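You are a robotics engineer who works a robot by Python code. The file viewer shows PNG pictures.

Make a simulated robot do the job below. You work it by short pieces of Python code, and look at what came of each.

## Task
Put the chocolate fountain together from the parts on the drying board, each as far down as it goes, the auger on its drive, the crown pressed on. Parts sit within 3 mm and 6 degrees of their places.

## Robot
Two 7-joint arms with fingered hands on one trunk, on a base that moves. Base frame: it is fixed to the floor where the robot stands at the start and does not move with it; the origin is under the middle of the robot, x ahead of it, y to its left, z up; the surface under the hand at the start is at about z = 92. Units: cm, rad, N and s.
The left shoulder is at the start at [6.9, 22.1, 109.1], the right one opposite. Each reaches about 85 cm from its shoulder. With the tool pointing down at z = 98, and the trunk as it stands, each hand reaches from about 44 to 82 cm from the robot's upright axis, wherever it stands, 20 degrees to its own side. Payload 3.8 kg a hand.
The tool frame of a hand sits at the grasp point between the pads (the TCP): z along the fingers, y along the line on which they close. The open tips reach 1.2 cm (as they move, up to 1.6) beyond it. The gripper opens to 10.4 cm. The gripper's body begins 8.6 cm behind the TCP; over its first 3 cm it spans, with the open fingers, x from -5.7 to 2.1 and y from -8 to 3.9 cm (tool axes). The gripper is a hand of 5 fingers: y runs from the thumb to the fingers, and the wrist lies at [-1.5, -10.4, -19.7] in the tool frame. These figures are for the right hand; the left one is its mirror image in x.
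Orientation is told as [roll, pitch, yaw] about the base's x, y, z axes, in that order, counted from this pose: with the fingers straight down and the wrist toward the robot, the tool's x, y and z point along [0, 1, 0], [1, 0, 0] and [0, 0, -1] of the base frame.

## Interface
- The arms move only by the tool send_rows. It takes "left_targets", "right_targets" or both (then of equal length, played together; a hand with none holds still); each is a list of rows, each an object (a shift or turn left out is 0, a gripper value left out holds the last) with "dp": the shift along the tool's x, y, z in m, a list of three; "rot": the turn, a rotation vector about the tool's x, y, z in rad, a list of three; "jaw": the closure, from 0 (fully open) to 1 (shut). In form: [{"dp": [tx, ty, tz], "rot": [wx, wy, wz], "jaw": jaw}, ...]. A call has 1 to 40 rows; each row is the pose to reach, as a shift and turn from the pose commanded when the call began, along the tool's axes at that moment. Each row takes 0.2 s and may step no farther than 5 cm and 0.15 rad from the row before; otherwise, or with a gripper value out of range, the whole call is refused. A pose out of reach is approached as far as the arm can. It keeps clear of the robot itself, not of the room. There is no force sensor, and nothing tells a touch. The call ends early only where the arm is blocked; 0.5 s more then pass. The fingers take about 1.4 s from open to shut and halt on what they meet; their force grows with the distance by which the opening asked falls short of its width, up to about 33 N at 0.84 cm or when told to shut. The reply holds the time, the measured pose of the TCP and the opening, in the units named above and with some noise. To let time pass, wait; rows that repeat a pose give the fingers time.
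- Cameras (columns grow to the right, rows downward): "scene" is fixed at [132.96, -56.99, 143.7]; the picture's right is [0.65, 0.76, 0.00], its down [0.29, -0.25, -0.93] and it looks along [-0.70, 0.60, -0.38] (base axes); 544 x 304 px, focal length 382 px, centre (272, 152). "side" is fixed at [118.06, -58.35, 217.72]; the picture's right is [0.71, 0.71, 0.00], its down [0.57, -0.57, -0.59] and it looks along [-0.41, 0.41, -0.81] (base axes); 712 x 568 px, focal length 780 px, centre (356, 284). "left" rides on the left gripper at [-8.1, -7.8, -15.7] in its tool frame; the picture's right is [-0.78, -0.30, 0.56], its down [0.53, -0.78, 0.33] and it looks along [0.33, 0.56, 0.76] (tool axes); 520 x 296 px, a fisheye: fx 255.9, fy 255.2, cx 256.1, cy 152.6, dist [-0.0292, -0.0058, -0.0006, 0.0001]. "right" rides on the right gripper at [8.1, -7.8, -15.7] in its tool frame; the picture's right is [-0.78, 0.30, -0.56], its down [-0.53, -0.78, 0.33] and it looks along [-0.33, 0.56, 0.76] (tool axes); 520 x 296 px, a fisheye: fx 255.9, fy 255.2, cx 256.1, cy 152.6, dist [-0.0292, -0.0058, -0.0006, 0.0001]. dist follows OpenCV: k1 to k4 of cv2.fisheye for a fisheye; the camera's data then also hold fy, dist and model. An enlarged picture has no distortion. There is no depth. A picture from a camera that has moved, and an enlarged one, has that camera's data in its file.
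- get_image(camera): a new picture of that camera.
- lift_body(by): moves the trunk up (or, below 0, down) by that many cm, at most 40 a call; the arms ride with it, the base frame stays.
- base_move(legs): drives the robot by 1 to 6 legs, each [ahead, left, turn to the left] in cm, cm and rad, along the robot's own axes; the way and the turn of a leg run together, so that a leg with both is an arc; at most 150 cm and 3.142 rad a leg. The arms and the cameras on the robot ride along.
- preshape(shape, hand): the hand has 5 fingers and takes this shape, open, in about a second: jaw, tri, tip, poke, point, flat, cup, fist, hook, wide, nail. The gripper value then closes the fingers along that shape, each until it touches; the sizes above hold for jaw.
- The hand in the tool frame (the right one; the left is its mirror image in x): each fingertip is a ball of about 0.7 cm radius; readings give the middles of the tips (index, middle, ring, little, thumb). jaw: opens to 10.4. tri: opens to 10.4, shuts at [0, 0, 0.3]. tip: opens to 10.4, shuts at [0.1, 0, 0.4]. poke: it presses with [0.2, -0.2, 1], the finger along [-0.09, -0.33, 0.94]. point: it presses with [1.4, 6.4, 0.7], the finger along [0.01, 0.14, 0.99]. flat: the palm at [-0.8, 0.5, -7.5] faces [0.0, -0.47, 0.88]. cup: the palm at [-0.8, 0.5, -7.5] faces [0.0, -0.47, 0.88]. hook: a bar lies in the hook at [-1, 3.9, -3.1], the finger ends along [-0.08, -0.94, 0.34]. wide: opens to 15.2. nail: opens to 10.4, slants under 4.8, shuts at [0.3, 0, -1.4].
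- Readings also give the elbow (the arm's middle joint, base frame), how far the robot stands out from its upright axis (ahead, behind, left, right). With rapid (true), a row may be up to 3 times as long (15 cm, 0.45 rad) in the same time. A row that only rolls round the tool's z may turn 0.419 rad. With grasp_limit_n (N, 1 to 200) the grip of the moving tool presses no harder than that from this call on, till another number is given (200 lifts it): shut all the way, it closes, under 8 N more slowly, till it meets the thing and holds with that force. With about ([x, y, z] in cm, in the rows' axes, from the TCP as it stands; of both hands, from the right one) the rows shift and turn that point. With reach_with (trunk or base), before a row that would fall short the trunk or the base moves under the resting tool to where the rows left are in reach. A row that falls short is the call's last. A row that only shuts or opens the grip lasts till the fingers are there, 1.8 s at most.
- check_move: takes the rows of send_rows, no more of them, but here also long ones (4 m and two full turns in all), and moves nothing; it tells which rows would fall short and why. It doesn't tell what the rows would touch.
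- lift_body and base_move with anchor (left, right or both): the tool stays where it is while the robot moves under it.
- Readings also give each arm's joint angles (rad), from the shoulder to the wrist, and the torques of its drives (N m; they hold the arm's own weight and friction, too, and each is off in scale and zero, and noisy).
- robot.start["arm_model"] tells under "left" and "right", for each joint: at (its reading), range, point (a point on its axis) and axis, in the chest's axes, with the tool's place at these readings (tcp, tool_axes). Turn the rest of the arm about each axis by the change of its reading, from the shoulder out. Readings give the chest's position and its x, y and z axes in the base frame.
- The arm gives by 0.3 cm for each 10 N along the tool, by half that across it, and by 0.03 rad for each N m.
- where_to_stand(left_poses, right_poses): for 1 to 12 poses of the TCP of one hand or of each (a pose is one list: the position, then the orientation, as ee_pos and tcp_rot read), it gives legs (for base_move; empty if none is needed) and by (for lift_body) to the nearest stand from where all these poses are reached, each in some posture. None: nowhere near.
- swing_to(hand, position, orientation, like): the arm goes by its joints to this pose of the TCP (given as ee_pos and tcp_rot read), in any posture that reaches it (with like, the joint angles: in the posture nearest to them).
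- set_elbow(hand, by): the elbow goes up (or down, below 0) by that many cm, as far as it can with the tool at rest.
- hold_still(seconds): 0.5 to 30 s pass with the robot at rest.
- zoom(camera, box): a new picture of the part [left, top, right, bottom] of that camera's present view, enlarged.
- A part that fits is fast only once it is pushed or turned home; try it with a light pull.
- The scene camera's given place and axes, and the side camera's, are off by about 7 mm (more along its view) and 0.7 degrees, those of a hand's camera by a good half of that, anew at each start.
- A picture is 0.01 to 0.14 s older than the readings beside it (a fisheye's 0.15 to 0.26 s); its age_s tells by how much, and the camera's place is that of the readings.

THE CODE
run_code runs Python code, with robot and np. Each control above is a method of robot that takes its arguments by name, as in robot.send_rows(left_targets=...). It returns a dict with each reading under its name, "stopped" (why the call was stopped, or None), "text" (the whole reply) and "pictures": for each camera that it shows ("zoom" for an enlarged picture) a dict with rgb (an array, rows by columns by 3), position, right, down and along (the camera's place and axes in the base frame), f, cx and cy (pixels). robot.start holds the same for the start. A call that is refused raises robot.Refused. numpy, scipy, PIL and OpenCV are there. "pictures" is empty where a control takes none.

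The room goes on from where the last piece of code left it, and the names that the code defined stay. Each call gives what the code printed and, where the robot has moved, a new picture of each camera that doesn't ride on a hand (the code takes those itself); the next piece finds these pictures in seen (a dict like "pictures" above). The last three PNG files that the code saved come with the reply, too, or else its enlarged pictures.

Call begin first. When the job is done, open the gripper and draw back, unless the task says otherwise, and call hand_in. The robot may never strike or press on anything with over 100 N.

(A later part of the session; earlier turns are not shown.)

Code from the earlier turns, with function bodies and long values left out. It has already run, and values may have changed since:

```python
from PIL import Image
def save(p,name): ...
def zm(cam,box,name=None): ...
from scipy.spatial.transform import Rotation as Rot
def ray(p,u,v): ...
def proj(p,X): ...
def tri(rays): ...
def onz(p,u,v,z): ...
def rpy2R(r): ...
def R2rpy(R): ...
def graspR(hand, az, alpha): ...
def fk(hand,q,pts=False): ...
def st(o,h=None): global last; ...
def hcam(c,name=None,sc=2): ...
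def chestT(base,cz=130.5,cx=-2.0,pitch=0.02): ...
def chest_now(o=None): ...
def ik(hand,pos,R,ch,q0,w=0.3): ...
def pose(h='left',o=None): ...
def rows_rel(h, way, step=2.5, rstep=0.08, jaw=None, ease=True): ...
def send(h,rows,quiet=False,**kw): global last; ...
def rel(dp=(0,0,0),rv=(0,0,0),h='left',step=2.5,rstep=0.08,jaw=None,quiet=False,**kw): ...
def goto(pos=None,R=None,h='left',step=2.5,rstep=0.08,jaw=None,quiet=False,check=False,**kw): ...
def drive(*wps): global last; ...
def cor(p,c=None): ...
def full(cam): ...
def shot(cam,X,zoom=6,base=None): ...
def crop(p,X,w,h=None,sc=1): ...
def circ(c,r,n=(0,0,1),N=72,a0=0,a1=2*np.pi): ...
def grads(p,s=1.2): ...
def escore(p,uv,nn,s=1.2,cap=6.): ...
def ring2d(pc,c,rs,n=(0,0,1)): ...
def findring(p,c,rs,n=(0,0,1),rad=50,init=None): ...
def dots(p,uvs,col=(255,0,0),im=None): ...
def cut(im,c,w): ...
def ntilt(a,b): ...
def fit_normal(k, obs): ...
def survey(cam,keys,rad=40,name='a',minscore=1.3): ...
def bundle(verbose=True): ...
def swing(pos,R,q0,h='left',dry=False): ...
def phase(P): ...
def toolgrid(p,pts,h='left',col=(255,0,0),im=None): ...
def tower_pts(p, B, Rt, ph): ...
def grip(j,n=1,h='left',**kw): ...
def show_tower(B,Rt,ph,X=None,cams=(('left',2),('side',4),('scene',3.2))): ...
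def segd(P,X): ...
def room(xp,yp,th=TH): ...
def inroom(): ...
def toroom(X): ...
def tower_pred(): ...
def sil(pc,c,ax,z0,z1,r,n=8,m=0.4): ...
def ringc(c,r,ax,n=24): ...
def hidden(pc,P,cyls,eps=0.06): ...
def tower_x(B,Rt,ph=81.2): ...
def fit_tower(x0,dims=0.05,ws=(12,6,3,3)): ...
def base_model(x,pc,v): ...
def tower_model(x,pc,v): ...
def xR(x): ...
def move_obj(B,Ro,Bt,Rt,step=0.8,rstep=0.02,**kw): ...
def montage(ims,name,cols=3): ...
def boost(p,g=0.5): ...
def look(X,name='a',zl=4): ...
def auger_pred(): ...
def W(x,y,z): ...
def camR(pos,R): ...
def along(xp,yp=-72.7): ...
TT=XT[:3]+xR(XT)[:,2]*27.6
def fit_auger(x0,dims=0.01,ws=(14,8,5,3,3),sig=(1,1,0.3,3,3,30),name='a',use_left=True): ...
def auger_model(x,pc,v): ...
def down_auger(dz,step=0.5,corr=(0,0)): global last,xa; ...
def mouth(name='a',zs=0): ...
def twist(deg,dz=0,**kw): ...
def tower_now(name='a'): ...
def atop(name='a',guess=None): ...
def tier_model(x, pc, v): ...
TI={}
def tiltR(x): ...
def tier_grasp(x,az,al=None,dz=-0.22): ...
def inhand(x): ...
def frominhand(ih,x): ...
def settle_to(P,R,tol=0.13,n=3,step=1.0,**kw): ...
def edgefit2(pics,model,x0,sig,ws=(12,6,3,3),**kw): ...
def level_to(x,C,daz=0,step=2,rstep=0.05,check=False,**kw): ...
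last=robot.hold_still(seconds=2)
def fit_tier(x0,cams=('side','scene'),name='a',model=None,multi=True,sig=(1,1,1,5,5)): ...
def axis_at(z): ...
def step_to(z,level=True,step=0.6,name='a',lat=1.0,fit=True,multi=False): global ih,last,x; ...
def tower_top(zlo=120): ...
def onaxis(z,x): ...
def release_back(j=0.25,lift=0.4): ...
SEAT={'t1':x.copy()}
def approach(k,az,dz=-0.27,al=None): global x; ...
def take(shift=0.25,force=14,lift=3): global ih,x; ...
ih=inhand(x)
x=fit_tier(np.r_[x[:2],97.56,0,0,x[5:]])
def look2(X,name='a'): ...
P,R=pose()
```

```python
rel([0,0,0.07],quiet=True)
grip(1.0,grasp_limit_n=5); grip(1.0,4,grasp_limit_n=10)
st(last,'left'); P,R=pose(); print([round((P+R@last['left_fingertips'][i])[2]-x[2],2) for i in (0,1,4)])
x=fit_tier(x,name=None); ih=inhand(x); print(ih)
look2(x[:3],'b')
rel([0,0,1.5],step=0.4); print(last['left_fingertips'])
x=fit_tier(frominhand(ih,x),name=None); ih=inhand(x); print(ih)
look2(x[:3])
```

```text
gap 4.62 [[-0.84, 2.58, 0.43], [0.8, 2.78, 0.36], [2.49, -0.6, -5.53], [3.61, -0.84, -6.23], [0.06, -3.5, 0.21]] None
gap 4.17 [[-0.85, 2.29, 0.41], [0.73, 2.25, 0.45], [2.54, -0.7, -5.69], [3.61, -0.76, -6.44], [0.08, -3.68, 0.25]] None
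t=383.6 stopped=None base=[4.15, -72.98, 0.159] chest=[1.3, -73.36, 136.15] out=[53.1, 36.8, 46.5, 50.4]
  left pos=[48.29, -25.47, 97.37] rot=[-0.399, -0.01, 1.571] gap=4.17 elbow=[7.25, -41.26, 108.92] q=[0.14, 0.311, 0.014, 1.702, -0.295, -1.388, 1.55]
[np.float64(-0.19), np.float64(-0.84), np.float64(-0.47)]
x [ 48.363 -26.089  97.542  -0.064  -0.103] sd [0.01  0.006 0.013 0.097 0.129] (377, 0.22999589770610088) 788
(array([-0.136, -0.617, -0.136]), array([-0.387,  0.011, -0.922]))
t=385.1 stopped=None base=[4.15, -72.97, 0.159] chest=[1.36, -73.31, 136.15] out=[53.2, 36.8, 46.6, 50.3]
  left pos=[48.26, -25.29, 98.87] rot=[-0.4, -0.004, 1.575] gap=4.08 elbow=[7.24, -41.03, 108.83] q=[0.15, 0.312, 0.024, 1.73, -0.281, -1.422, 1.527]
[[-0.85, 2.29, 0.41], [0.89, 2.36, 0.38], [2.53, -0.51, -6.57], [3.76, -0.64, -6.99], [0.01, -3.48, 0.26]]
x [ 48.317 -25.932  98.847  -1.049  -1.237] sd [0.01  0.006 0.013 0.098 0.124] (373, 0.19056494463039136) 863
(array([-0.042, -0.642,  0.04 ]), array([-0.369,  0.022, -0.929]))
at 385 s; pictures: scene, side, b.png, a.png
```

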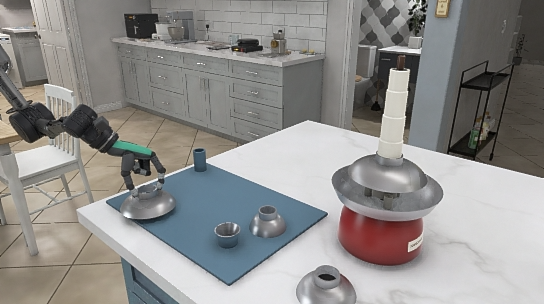

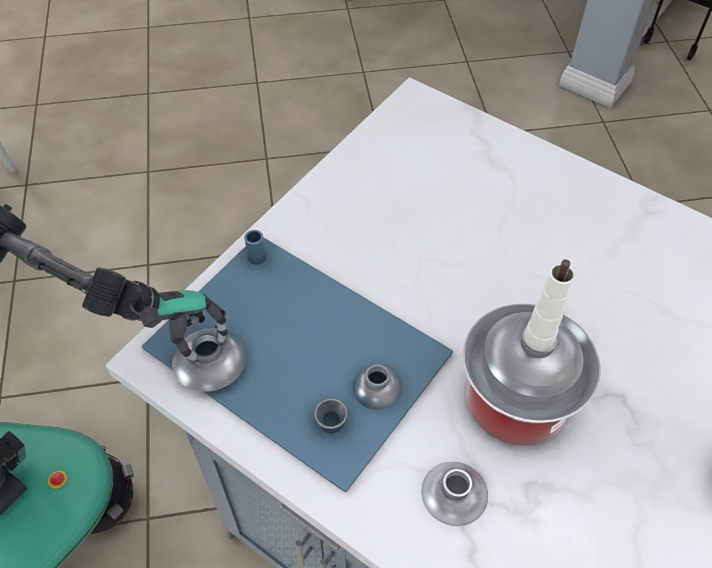

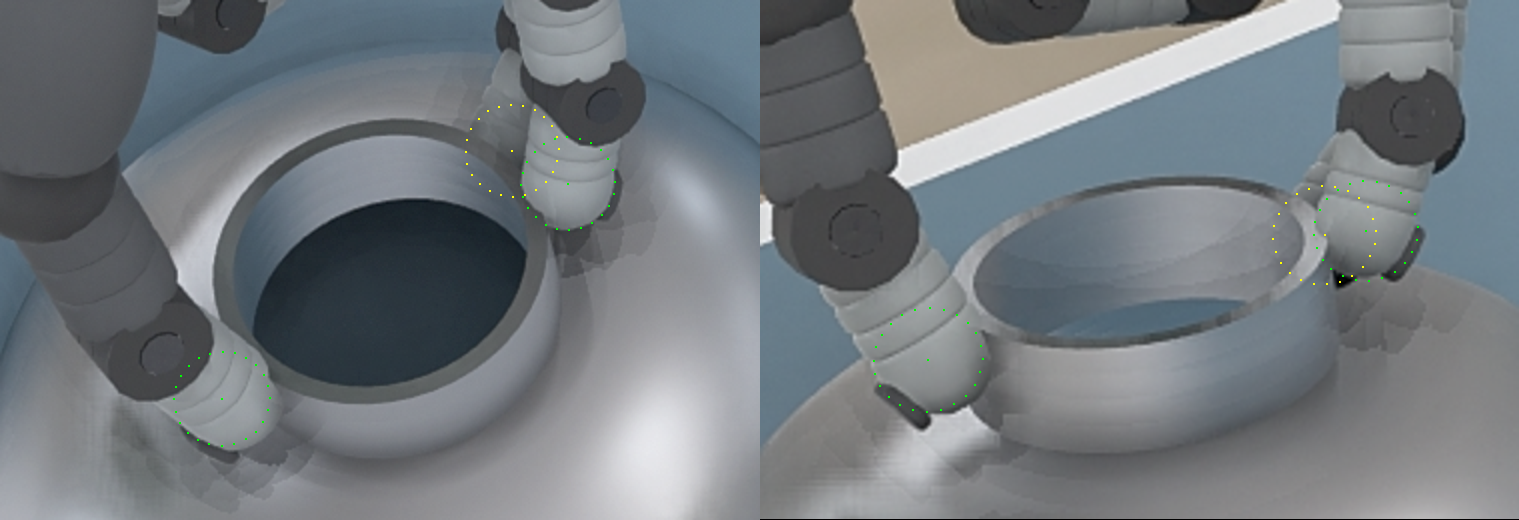

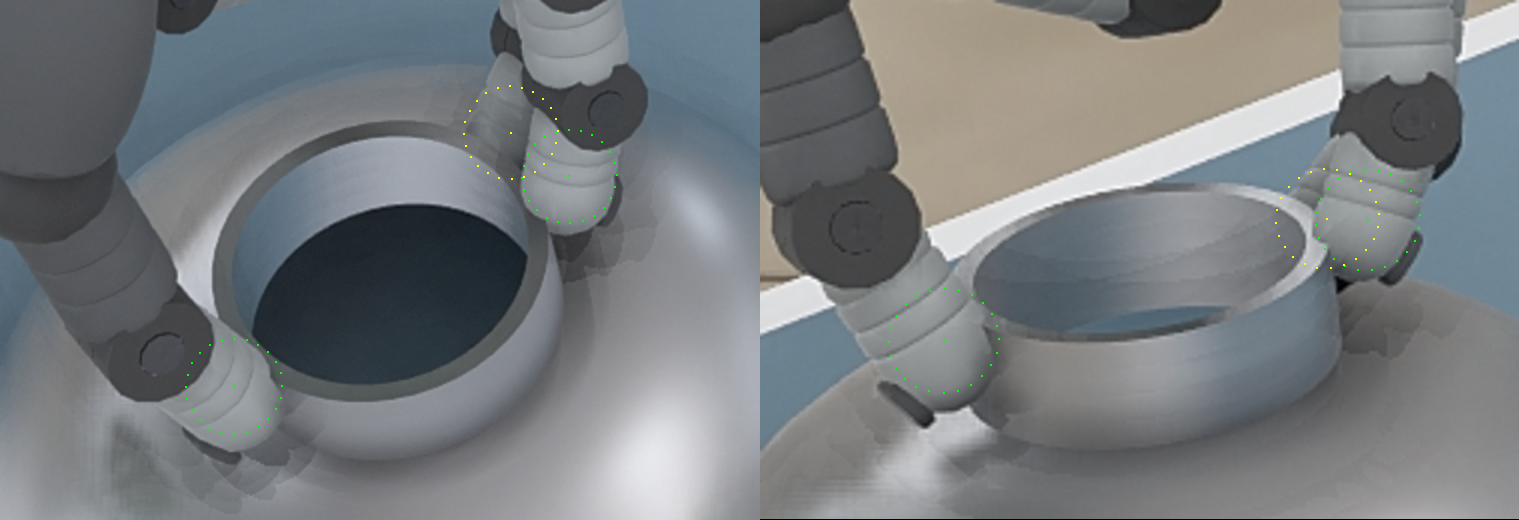

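```python
level_to(x,W(47,48,122),step=2,quiet=True); x=frominhand(ih,x)
along(46); x=frominhand(ih,x)
def carry(via,daz,ztop=139.5):
    global x,ih
    t=level_to(x,[*via,ztop],daz=daz,check=True).split('\n')[0]
    if 'short' in t: print(t); return False
    level_to(x,[*via,ztop],daz=daz,step=2.2); x=frominhand(ih,x)
    t=level_to(x,[*TT[:2],ztop],check=True).split('\n')[0]
    if 'short' in t: print(t); return False
    level_to(x,[*TT[:2],ztop],step=1.8)
    x=fit_tier(frominhand(ih,x)); ih=inhand(x); print(ih,last['left_fingertips']); return True
carry([90,-10],5)
```

```text
t=391.9 stopped=None base=[34.74, -68.39, 0.156] chest=[31.78, -68.63, 136.26] out=[51.9, 37.9, 55.0, 50.4]
  left pos=[73.3, -12.78, 121.75] rot=[-0.375, -0.011, 1.573] gap=4.0 elbow=[42.57, -28.47, 115.5] q=[0.45, 0.55, 0.241, 1.955, -0.037, -1.915, 1.152]
  right pos=[83.15, -85.65, 147.97] rot=[0.003, -0.301, 0.001] gap=10.35 elbow=[63.22, -106.41, 137.57] q=[1.508, 0.817, -0.546, 1.969, -2.218, 2.011, -2.379]
[ 23.693 -72.957   0.156]
t=394.4 stopped=None base=[55.56, -64.4, 0.163] chest=[52.64, -65.0, 136.27] out=[51.6, 32.3, 54.9, 50.3]
  left pos=[93.99, -8.98, 121.78] rot=[-0.377, -0.015, 1.574] gap=4.04 elbow=[63.78, -24.72, 115.74] q=[0.45, 0.55, 0.241, 1.955, -0.037, -1.915, 1.152]
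  right pos=[103.86, -81.91, 148.1] rot=[0.003, -0.303, 0.003] gap=10.35 elbow=[84.53, -102.57, 137.47] q=[1.508, 0.817, -0.545, 1.969, -2.218, 2.011, -2.379]
[ 44.88  -72.25    0.163]
t=397.0 stopped=None base=[55.55, -64.4, 0.161] chest=[52.85, -65.11, 136.07] out=[51.8, 32.3, 55.1, 50.3]
  left pos=[90.05, -9.39, 139.71] rot=[-0.379, -0.018, 1.661] gap=3.98 elbow=[80.12, -34.84, 127.45] q=[1.178, 0.077, 0.44, 1.855, -0.93, -2.012, 0.405]
t=400.1 stopped=None base=[55.55, -64.4, 0.161] chest=[52.84, -65.12, 136.08] out=[51.8, 32.3, 72.4, 50.3]
  left pos=[93.33, 8.68, 139.39] rot=[-0.376, -0.029, 1.658] gap=3.97 elbow=[77.22, -25.8, 134.84] q=[1.429, 0.394, 0.6, 1.147, -0.77, -1.616, 0.501]
x [ 93.623   8.311 139.611   0.126  -2.066] sd [0.006 0.011 0.011 0.115 0.078] (272, 0.2545029065034118) 668
(array([-0.327, -0.387, -0.121]), array([-0.333,  0.03 , -0.942])) [[-0.75, 2.3, 0.37], [0.87, 2.29, 0.43], [2.53, -0.51, -6.57], [3.76, -0.64, -6.99], [-0.09, -3.48, 0.34]]
at 400 s; pictures: scene, side, a.png
```

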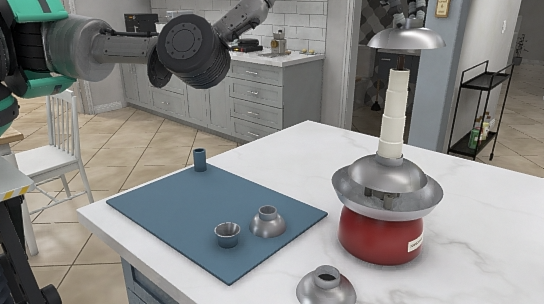

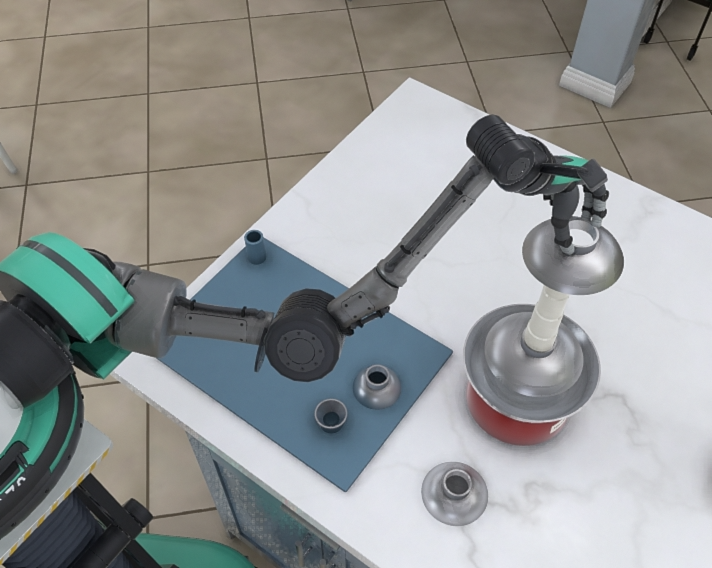

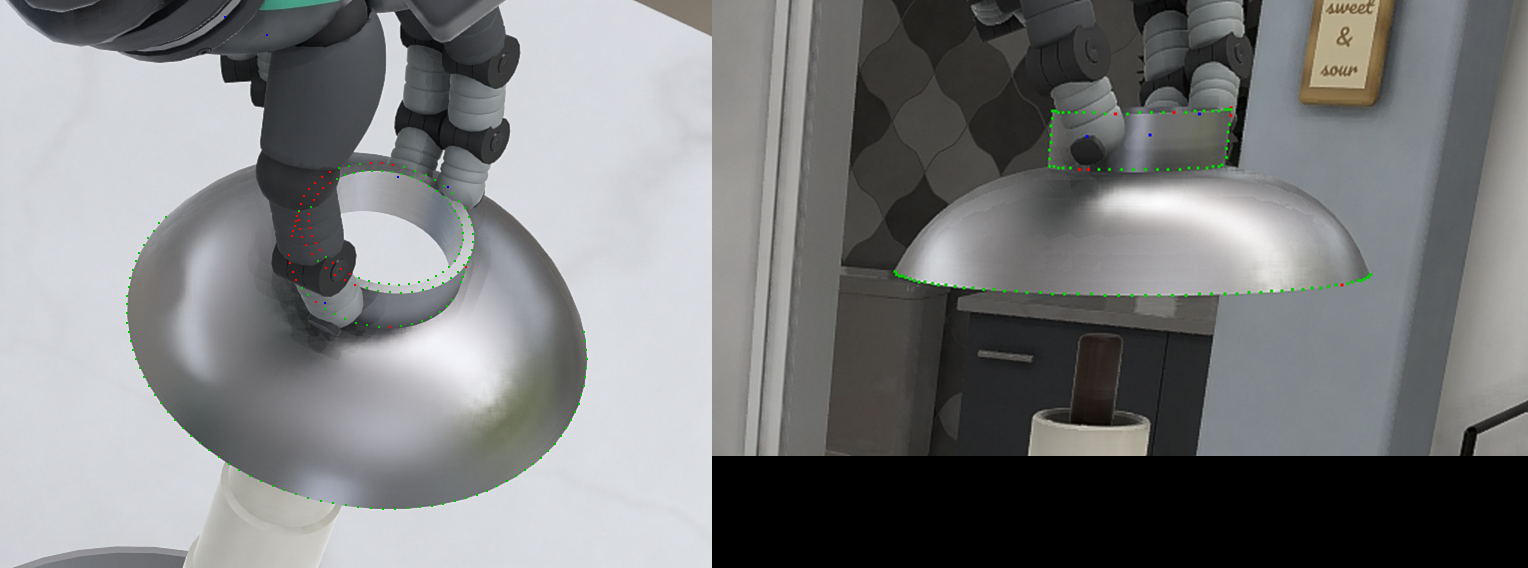

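```python
step_to(133.5,step=0.8,name=None,level=False,multi=True)
step_to(129.3,name=None,level=False,multi=True)
step_to(124.3,level=False,multi=True); tower_top(126)
def palm(name='b'):
    ims=[]
    for c in ('side','scene'):
        p=shot(c,TT+[-1.5,0,0]); ims.append(p if c=='side' else Image.fromarray(p['rgb']).resize((816,456),Image.LANCZOS))
    ims.append(shot('left',TT,zoom=2.2)); montage([Image.fromarray(ims[0]['rgb']).crop((100,0,620,568)),ims[1].crop((150,0,670,456)),ims[2]],name,3)
palm()
```

```text
t=402.7 stopped=None base=[55.55, -64.4, 0.161] chest=[52.84, -65.11, 136.08] out=[51.8, 32.3, 72.1, 50.3]
  left pos=[92.92, 8.39, 133.26] rot=[-0.378, -0.027, 1.661] gap=3.96 elbow=[77.56, -26.96, 129.54] q=[1.244, 0.333, 0.686, 1.311, -0.724, -1.581, 0.483]
x [ 93.269   7.874 133.489   0.76   -1.468] sd [0.006 0.009 0.008 0.099 0.084] (330, 0.25999332274969544) 749
off [-0.082 -0.163] inhand [-0.369 -0.539 -0.115] alpha 20.1
t=405.0 stopped=None base=[55.55, -64.4, 0.163] chest=[52.84, -65.11, 136.08] out=[51.8, 32.3, 72.3, 50.3]
  left pos=[92.94, 8.61, 129.2] rot=[-0.378, -0.027, 1.659] gap=3.96 elbow=[76.81, -27.73, 126.64] q=[1.147, 0.304, 0.738, 1.358, -0.693, -1.529, 0.487]
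x [ 93.324   8.092 129.35    0.731  -1.51 ] sd [0.006 0.009 0.009 0.111 0.089] (313, 0.27216259515268587) 700
off [-0.022  0.046] inhand [-0.374 -0.545 -0.028] alpha 20.1
t=407.8 stopped=None base=[55.55, -64.4, 0.163] chest=[52.85, -65.11, 136.08] out=[51.8, 32.3, 72.3, 50.3]
  left pos=[93.06, 8.52, 124.01] rot=[-0.374, -0.03, 1.659] gap=3.93 elbow=[76.03, -29.29, 123.65] q=[1.033, 0.26, 0.799, 1.403, -0.658, -1.457, 0.499]
x [ 93.37    8.12  124.164  -0.119  -2.958] sd [0.007 0.014 0.015 0.157 0.109] (280, 0.28197523581781475) 566
off [0.065 0.039] inhand [-0.315 -0.421 -0.055] alpha 18.5
  tower top shift [ 0.046 -0.041 -0.015] (87, 0.26188470963112853)
at 408 s; pictures: scene, side, a.png, b.png
```

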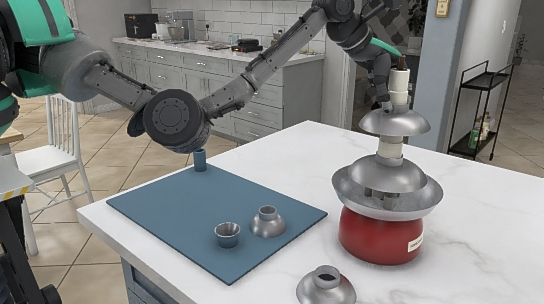

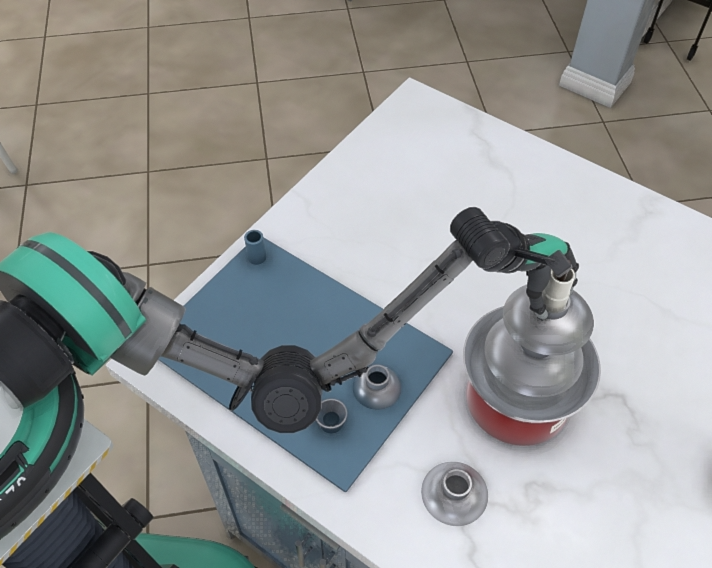

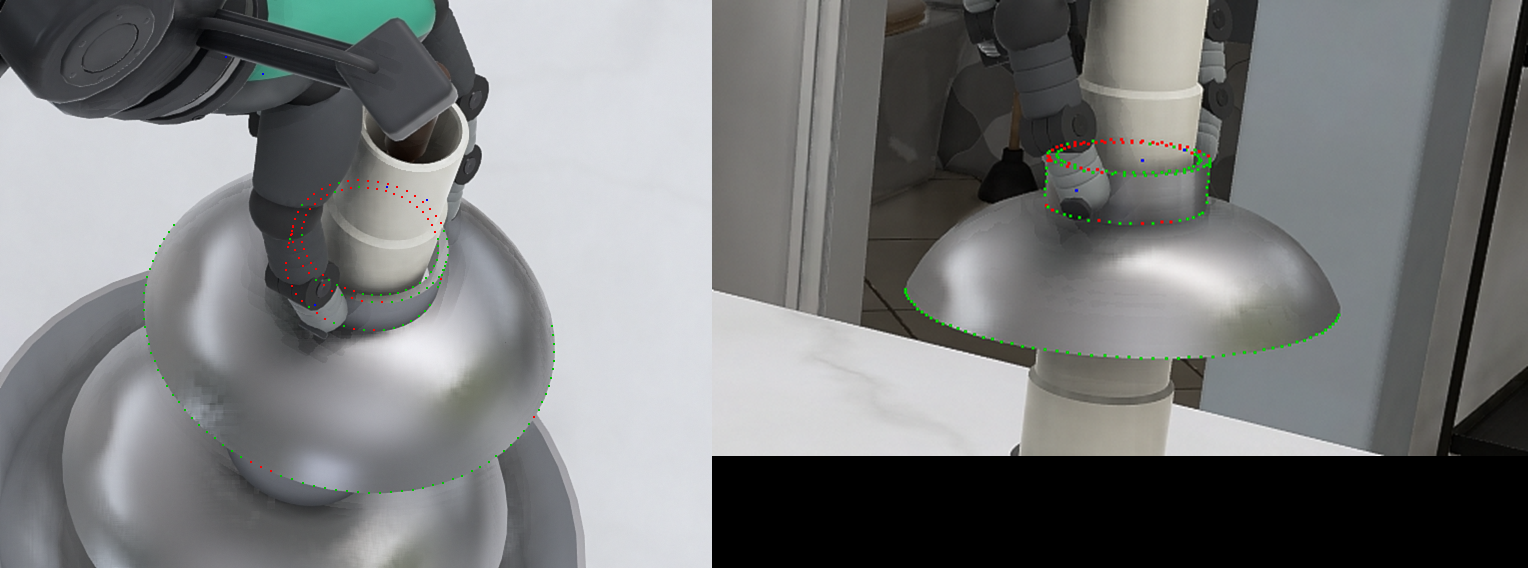

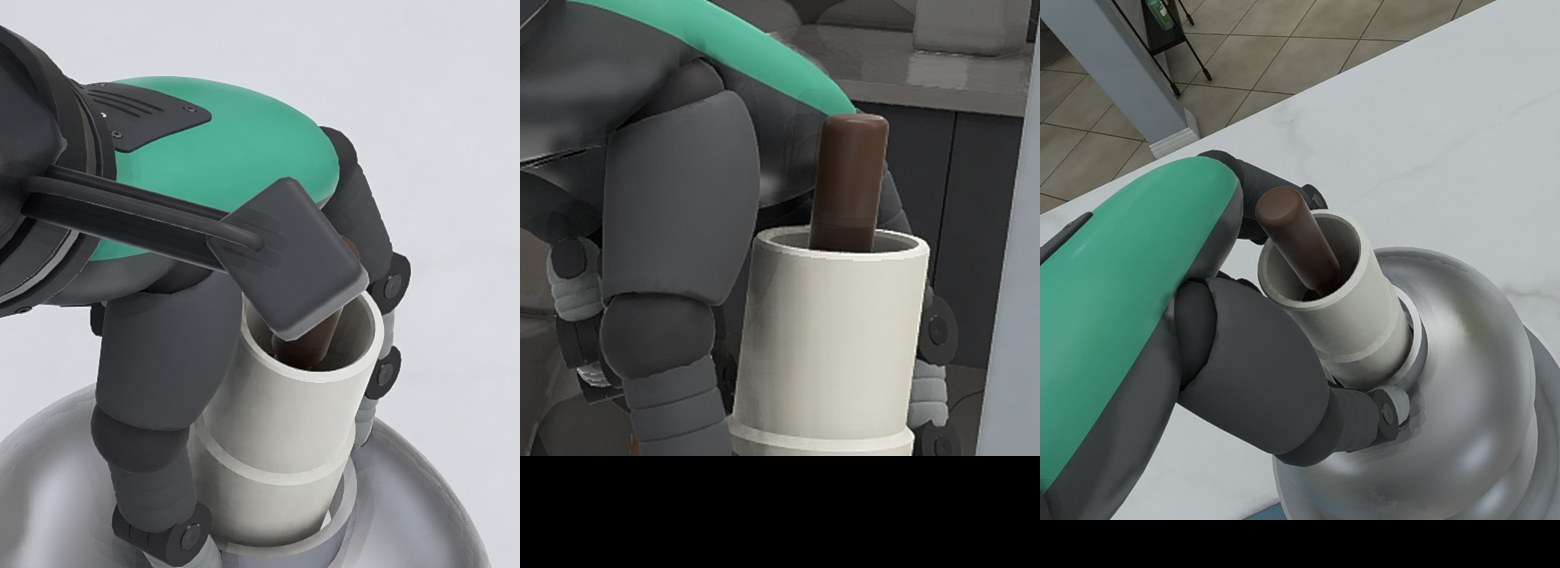

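```python
pl=shot('left',TT,zoom=2.2); pc=cor(pl); im=Image.fromarray(pl['rgb'])
for dz,col in [(0,(0,255,0)),(1.5,(255,255,0)),(3,(255,128,0)),(5.7,(255,0,0))]:
    dots(pl,proj(pc,circ(TT+[0,0,dz],1.76,N=48)),col,im)
ps=shot('side',TT+[-1.5,0,0]); pcn=shot('scene',TT+[-1.5,0,0])
P,R=pose()
# silhouette rays of the palm edge in the hand camera: distance from the tower axis where each ray is at the palm's depth
for uv in [(203,190),(202,215),(195,240),(178,270),(150,285)]:
    o_,d_=ray(pc,*uv); out=[]
    for t in (11,12,13,14,15,16):
        X=o_+d_*t; out.append('%s r=%.1f z=%.1f'%((R.T@(X-P)).round(1),np.linalg.norm(X[:2]-TT[:2]),X[2]))
    print(uv,' | '.join(out[1:5]))
im.resize((780,780),Image.LANCZOS).save('a.png')
```

```text
(203, 190) [-2.8  0.6 -8.9] r=1.2 z=133.3 | [-2.4  1.3 -8.3] r=1.9 z=132.6 | [-1.9  2.  -7.7] r=2.6 z=132.0 | [-1.5  2.7 -7.2] r=3.4 z=131.3
(202, 215) [-2.4  0.2 -8.6] r=1.2 z=132.9 | [-2.   0.8 -8.1] r=1.8 z=132.2 | [-1.5  1.5 -7.5] r=2.4 z=131.5 | [-1.   2.2 -6.9] r=3.1 z=130.9
(195, 240) [-2.  -0.3 -8.5] r=1.6 z=132.7 | [-1.4  0.4 -7.9] r=1.9 z=131.9 | [-0.9  1.  -7.4] r=2.5 z=131.2 | [-0.4  1.6 -6.8] r=3.0 z=130.5
(178, 270) [-1.3 -0.8 -8.6] r=2.3 z=132.5 | [-0.7 -0.2 -8. ] r=2.6 z=131.7 | [-0.1  0.3 -7.4] r=2.9 z=131.0 | [ 0.4  0.9 -6.9] r=3.4 z=130.3
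(150, 285) [-0.7 -1.  -9. ] r=3.1 z=132.6 | [-0.1 -0.5 -8.5] r=3.3 z=131.9 | [ 0.6  0.1 -7.9] r=3.7 z=131.2 | [ 1.2  0.6 -7.4] r=4.2 z=130.4
at 408 s; pictures: a.png
```

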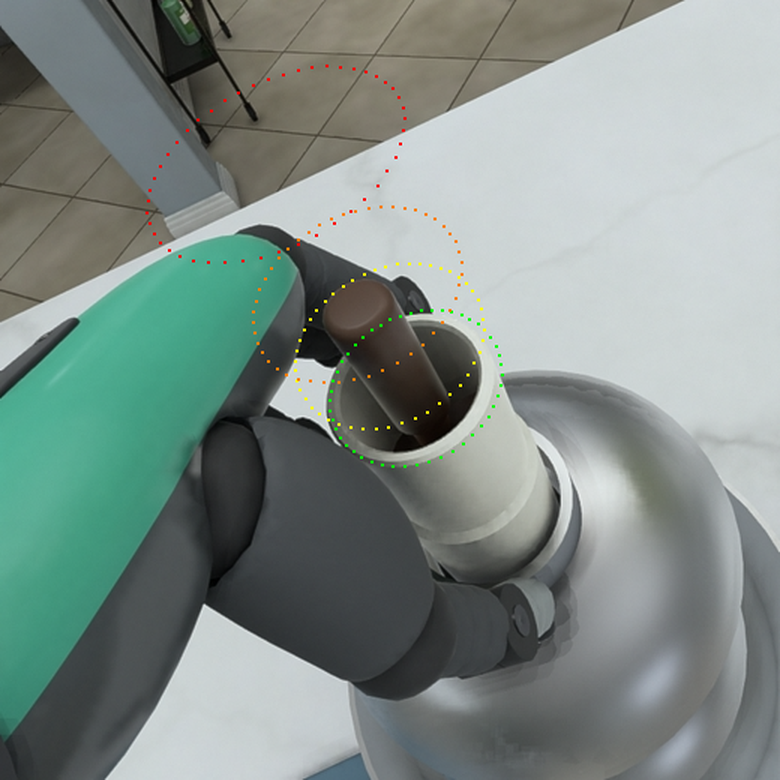

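```python
def rot_about(C,rv,**kw):
    P,R=pose(); dR=Rot.from_rotvec(rv).as_matrix(); return rel(C+dR@(P-C)-P,rv,**kw)
def descend(zs,zlo=126,lat=0.6,tmax=4.0,model=None):
    global x,ih
    for z in zs:
        z0=x[2]; n=tiltR(x)[:,2]; e=(axis_at(z)-(x[:3]-n*1.5))[:2]*lat
        if np.linalg.norm(e)<0.03: e=e*0
        send('left',rows_rel('left',[([*e,0],np.eye(3)),([*e,z-z0],np.eye(3))],0.25),quiet=True)
        x=fit_tier(np.r_[axis_at(z)+n*[1.5,1.5,0],x[3:]],multi=True,model=model); ih=inhand(x); n=tiltR(x)[:,2]
        print('  hand',pose()[0],'off',(x[:3]-n*1.5-axis_at(x[2]-1.5))[:2],'gap',last['left_finger_gap'])
        d=tower_top(zlo) if zlo else np.zeros(3)
        if np.hypot(*x[3:5])>tmax or np.linalg.norm(d)>0.4 or x[2]-z>0.25: print('STOP'); return False
    return True
rot_about(x[:3],[0,np.radians(1.1),0],rstep=0.007,quiet=True)
x=fit_tier(x,name=None)
descend([123.2,122.4,121.5]); palm()
```

```text
x [ 93.398   8.13  124.17   -0.241  -2.308] sd [0.007 0.013 0.015 0.157 0.108] (280, 0.31952573292311126) 564
x [ 93.317   8.064 123.288   0.048  -2.129] sd [0.007 0.012 0.014 0.146 0.104] (271, 0.2621015506068212) 556
  hand [ 92.97   8.55 123.12] off [-0.008 -0.014] gap 3.93
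  tower top shift [ 0.05  -0.047 -0.013] (84, 0.3389665174635307)
x [ 93.333   8.008 122.406   0.311  -2.404] sd [0.007 0.012 0.014 0.153 0.103] (274, 0.2617934692491609) 573
  hand [ 93.06   8.42 122.38] off [ 0.015 -0.065] gap 3.93
  tower top shift [ 0.035 -0.081 -0.013] (81, 0.4766162705724145)
x [ 93.327   8.011 121.534   0.14   -2.687] sd [0.007 0.012 0.015 0.155 0.108] (286, 0.2522562287599712) 623
  hand [ 93.04   8.36 121.42] off [ 0.017 -0.069] gap 3.94
  tower top shift [-0.04   0.025 -0.044] (81, 0.7277999031789438)
at 413 s; pictures: scene, side, a.png, b.png
```

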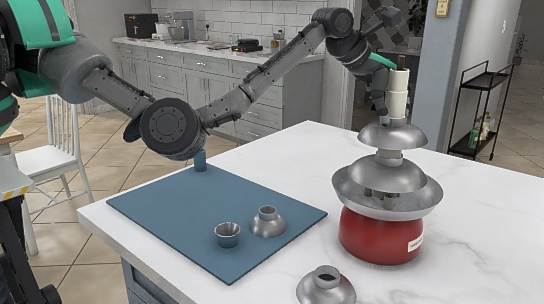

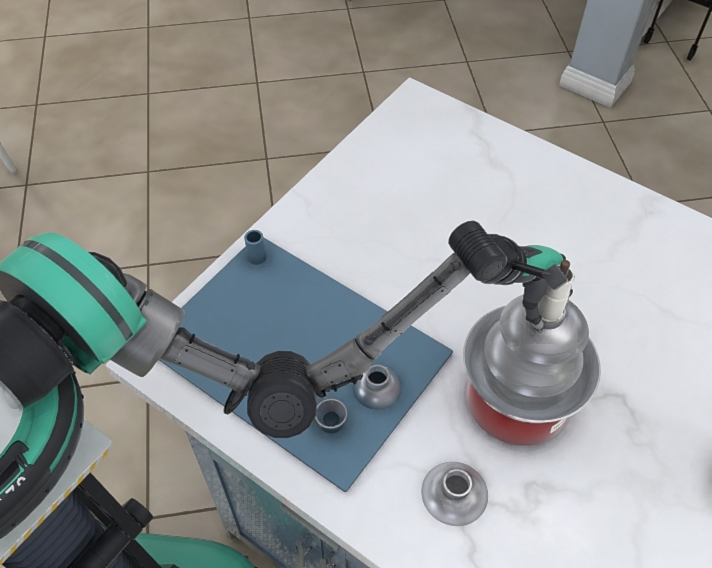

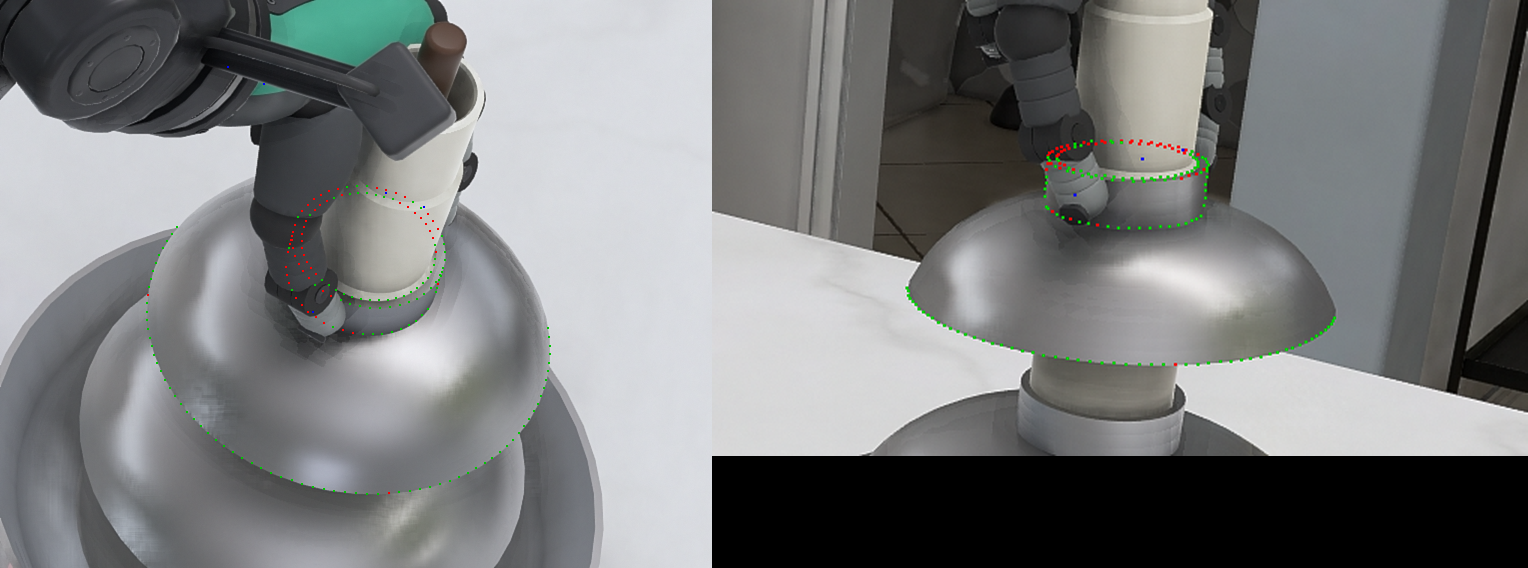

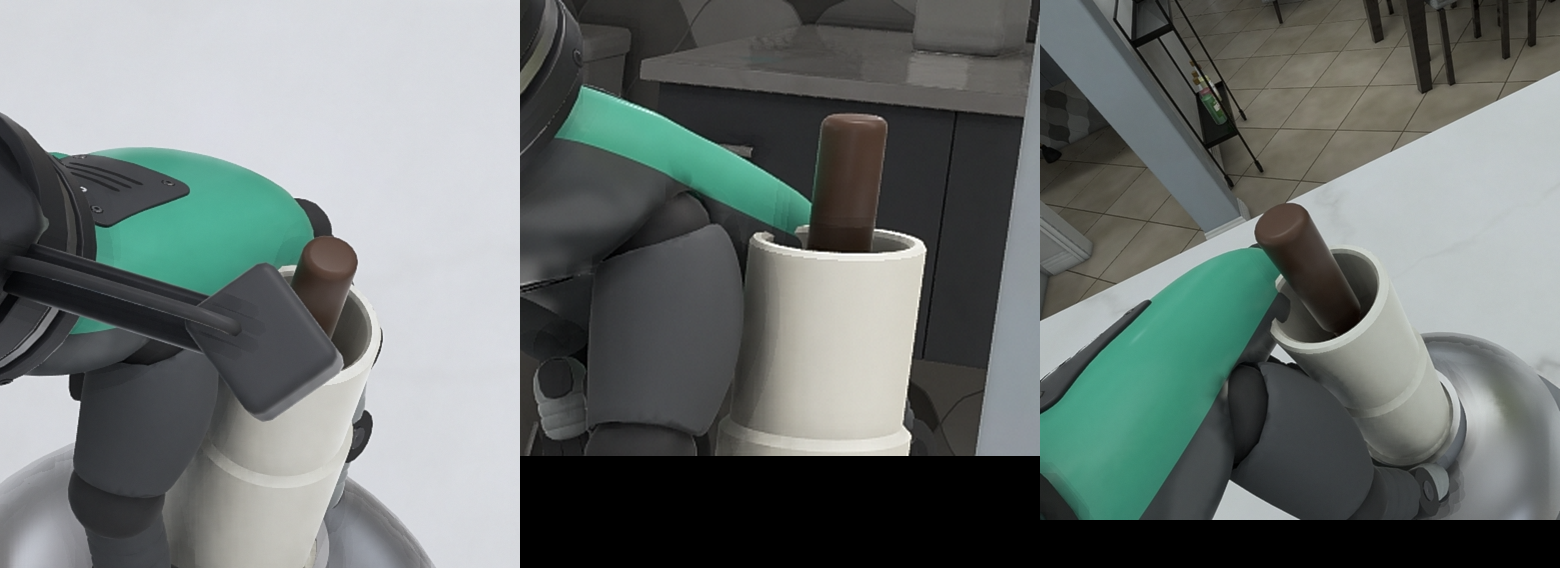

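```python
grip(1.0,2,grasp_limit_n=4)
P,R=pose(); yh=R[:,1]*[1,1,0]; yh/=np.linalg.norm(yh)
rot_about(x[:3]-[0,0,0.6],-yh*np.radians(4),rstep=0.012)
x=fit_tier(x,name='a'); tower_top(126); palm()
```

```text
gap 3.94 [[-0.87, 2.35, 0.34], [0.94, 2.37, 0.49], [2.48, -0.44, -6.53], [3.76, -0.64, -6.99], [0.04, -3.42, 0.27]] None
t=416.3 stopped=None base=[55.55, -64.4, 0.163] chest=[52.84, -65.11, 136.08] out=[51.8, 32.3, 72.3, 50.3]
  left pos=[92.98, 8.53, 121.31] rot=[-0.426, -0.027, 1.661] gap=4.06 elbow=[75.32, -30.26, 121.89] q=[0.965, 0.22, 0.853, 1.456, -0.604, -1.396, 0.504]
x [ 93.359   7.943 121.442   0.625  -2.356] sd [0.008 0.013 0.015 0.161 0.116] (287, 0.2626236754599846) 595
  tower top shift [ 0.015 -0.19   0.003] (89, 0.27821044370413356)
at 416 s; pictures: scene, side, a.png, b.png
```

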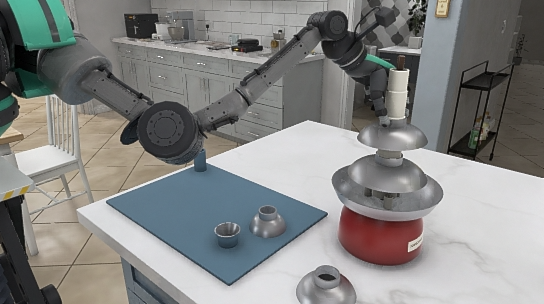

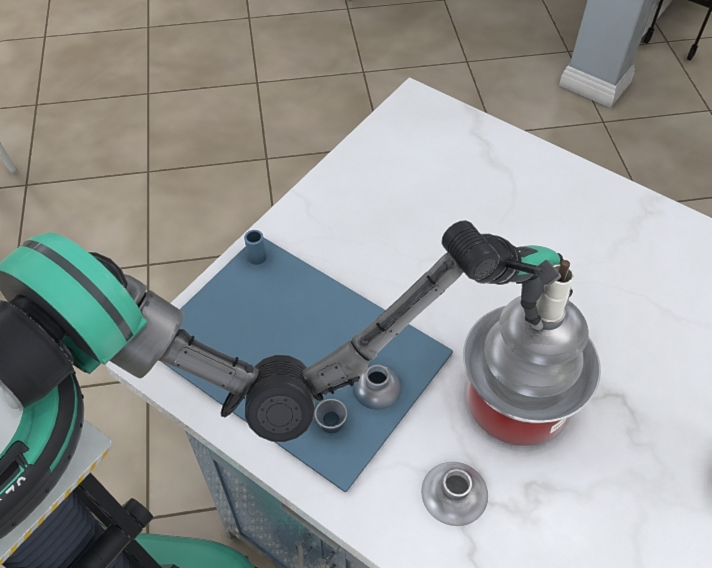

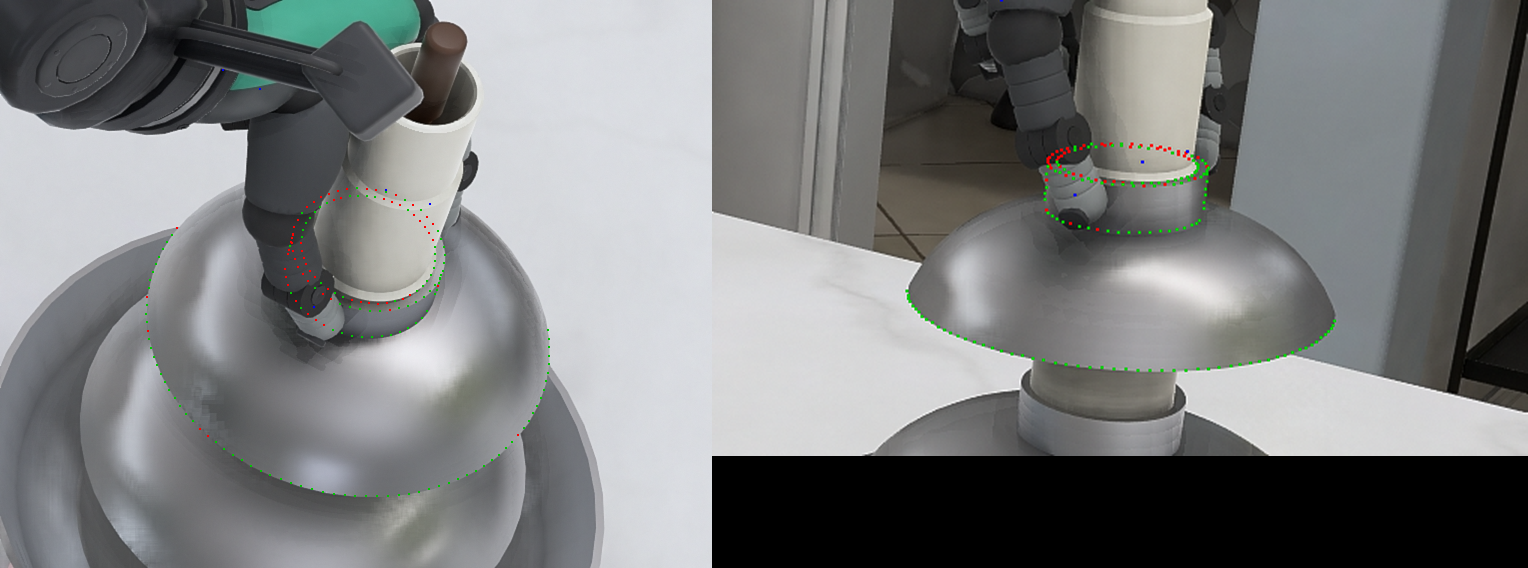

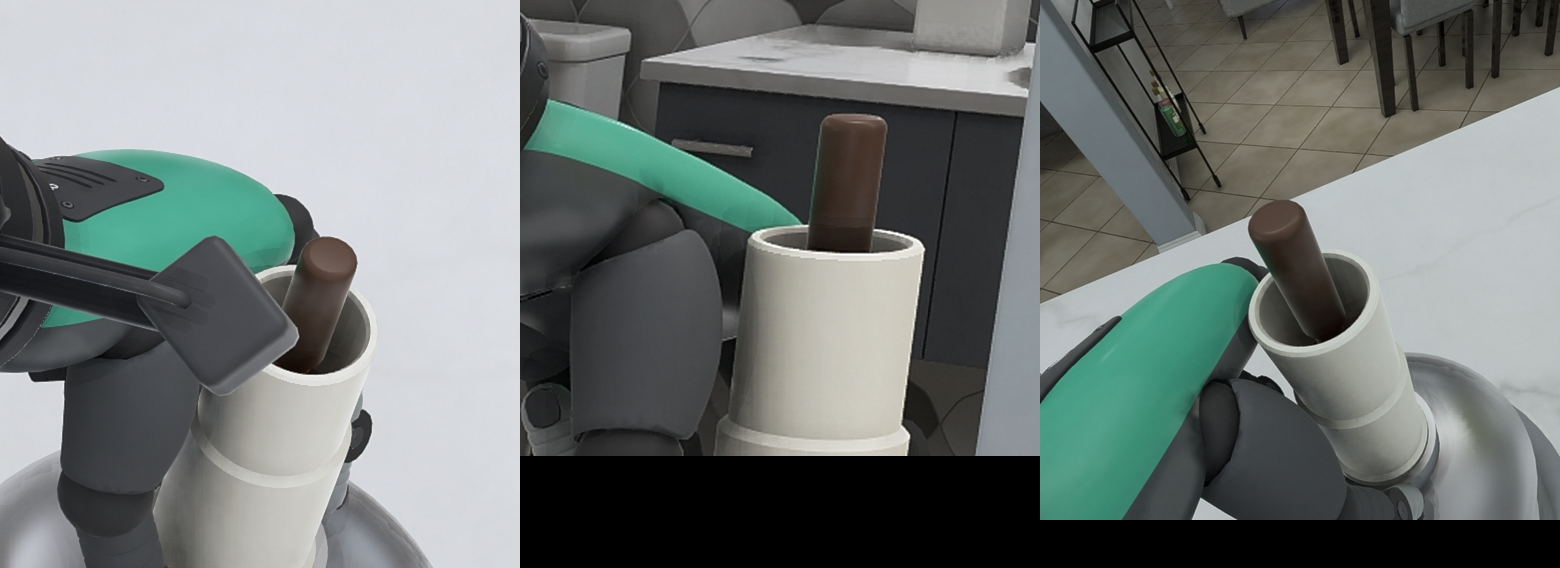

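```python
descend([120.5,119.5,118.7,118.25],zlo=124,lat=0.7); palm()
```

```text
x [ 93.332   8.082 120.5     0.515  -3.355] sd [0.007 0.011 0.013 0.146 0.106] (295, 0.22702591193778257) 627
  hand [ 92.99   8.6  120.38] off [0.04 0.01] gap 4.07
  tower top shift [ 0.015 -0.021 -0.02 ] (107, 0.24746249609031634)
x [ 93.323   8.063 119.46    0.303  -3.709] sd [0.007 0.012 0.016 0.16  0.117] (279, 0.2520120609182684) 584
  hand [ 93.09   8.61 119.27] off [ 0.042 -0.017] gap 4.07
  tower top shift [ 0.015 -0.071 -0.011] (115, 0.25305442368595965)
x [ 93.275   8.016 118.757   0.375  -3.927] sd [0.007 0.012 0.014 0.159 0.111] (274, 0.2506770821808393) 582
  hand [ 92.85   8.52 118.75] off [-0.    -0.063] gap 4.07
  tower top shift [-0.061 -0.182  0.008] (120, 0.2551956642709071)
x [ 93.258   8.139 118.488  -0.297  -1.183] sd [0.007 0.012 0.015 0.163 0.114] (273, 0.25320462008114264) 609
  hand [ 92.94   8.64 118.28] off [-0.089  0.041] gap 4.11
  tower top shift [-0.067  0.03   0.004] (123, 0.2935477868245622)
at 423 s; pictures: scene, side, a.png, b.png
```

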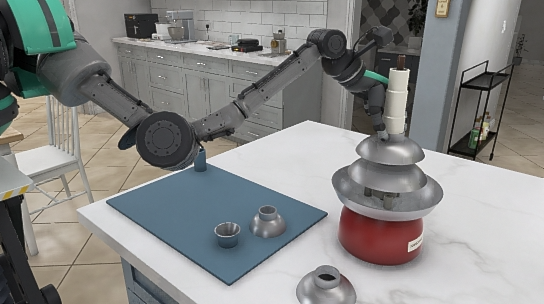

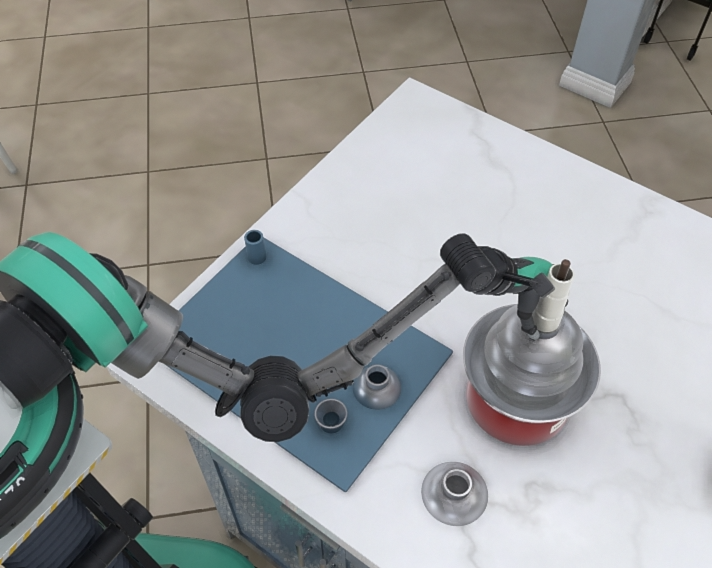

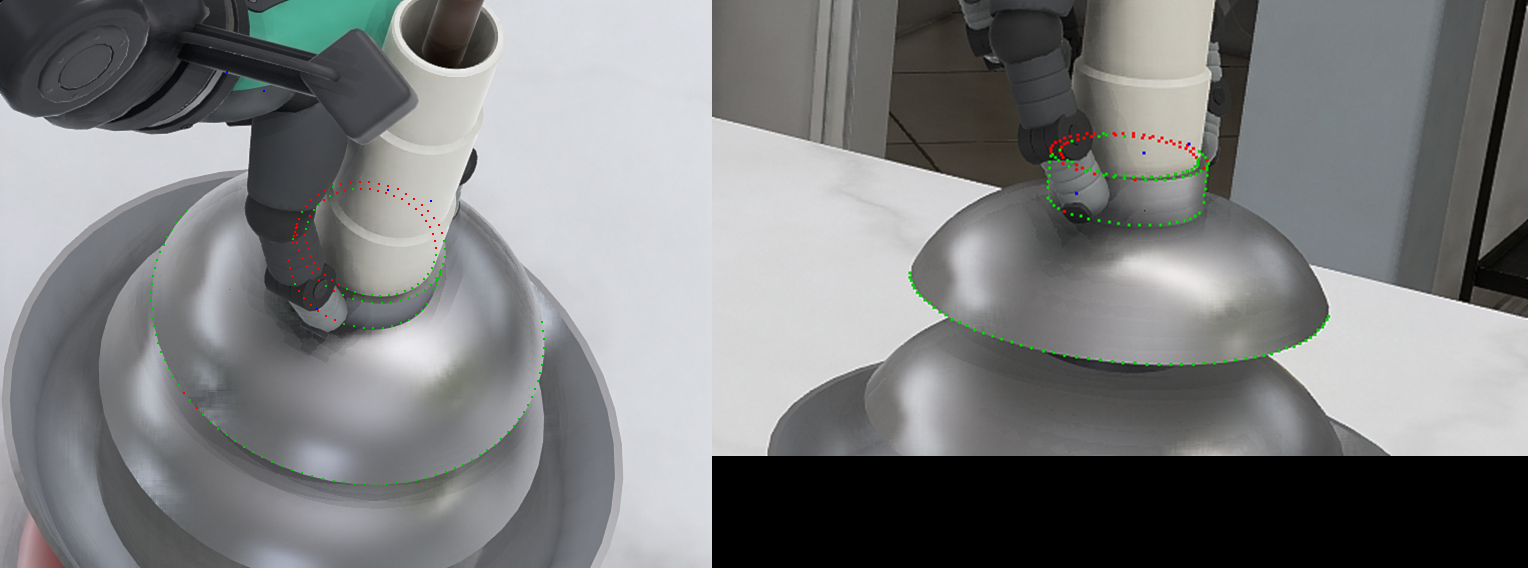

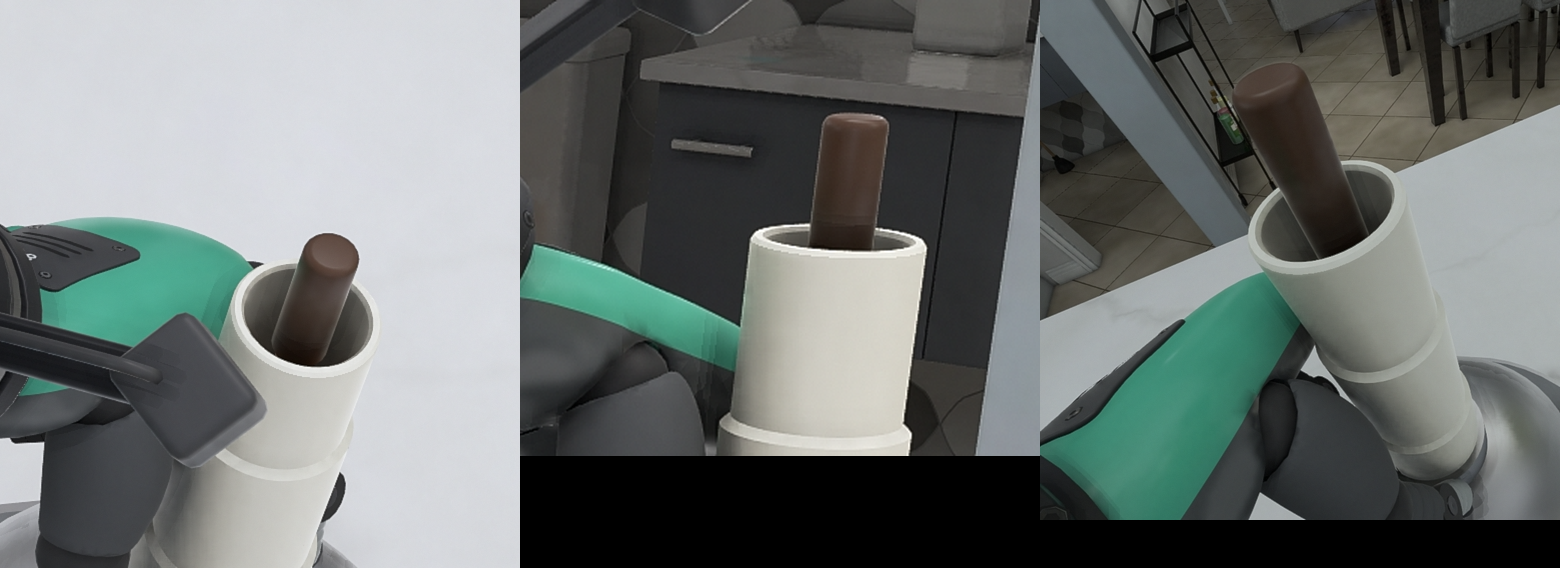

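```python
release_back(j=0.3,lift=0.15)
x=fit_tier(onaxis(118.47,x),name='b'); SEAT['t2']=x.copy(); tower_top(122)
goto([84,-12,122],None,quiet=True)
approach('t3',0,dz=-0.3,al=22)
P,R=pose(); print([round((P+R@last['left_fingertips'][i])[2]-x[2],2) for i in (0,1,4)])
```

```text
gap 7.25 [[-0.92, 4.32, 0.41], [0.8, 4.4, 0.39], [2.54, -0.73, -5.6], [3.57, -0.74, -6.22], [0.09, -4.51, 0.28]] None
t=428.7 stopped=None base=[55.55, -64.4, 0.161] chest=[52.81, -65.05, 136.25] out=[51.8, 32.3, 73.7, 50.4]
  left pos=[77.21, 6.28, 127.22] rot=[-0.427, -0.028, 1.661] gap=7.25 elbow=[72.43, -27.36, 120.02] q=[0.864, 0.33, 0.965, 1.901, -0.45, -1.772, 0.209]
x [ 93.301   8.103 118.492  -0.107  -0.976] sd [0.006 0.011 0.013 0.153 0.106] (318, 0.24904377268190928) 707
  tower top shift [ 0.006 -0.028 -0.019] (146, 0.25310126585161297)
x [ 96.675 -12.885  96.621  -0.047  -0.008] sd [0.005 0.006 0.011 0.103 0.084] (342, 0.2469013595770668) 911
t=433.6 stopped=None base=[55.55, -64.4, 0.163] chest=[52.83, -65.05, 136.15] out=[51.8, 32.3, 52.1, 50.4]
  left pos=[96.4, -12.69, 110.25] rot=[-0.39, -0.001, 1.576] gap=6.95 elbow=[62.21, -33.79, 109.72] q=[0.278, 0.22, 0.271, 1.925, -0.3, -1.641, 1.147]
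err [ 0.044 -0.086 -0.009] rot err [ 0.182 -0.294  0.218]
t=439.0 stopped=None base=[55.55, -64.4, 0.161] chest=[52.82, -65.03, 136.13] out=[51.7, 32.3, 52.0, 50.3]
  left pos=[96.5, -12.8, 96.33] rot=[-0.379, 0.004, 1.567] gap=6.95 elbow=[57.64, -35.2, 108.31] q=[0.098, 0.213, 0.222, 1.703, -0.302, -1.295, 1.342]
gap 5.42 [[-0.93, 3.37, 0.38], [0.94, 3.33, 0.39], [2.47, -0.8, -5.63], [3.62, -0.77, -6.23], [0.01, -3.52, 0.33]] None
[np.float64(-0.31), np.float64(-1.01), np.float64(-0.59)]
at 440 s; pictures: scene, side, b.png, a.png
```

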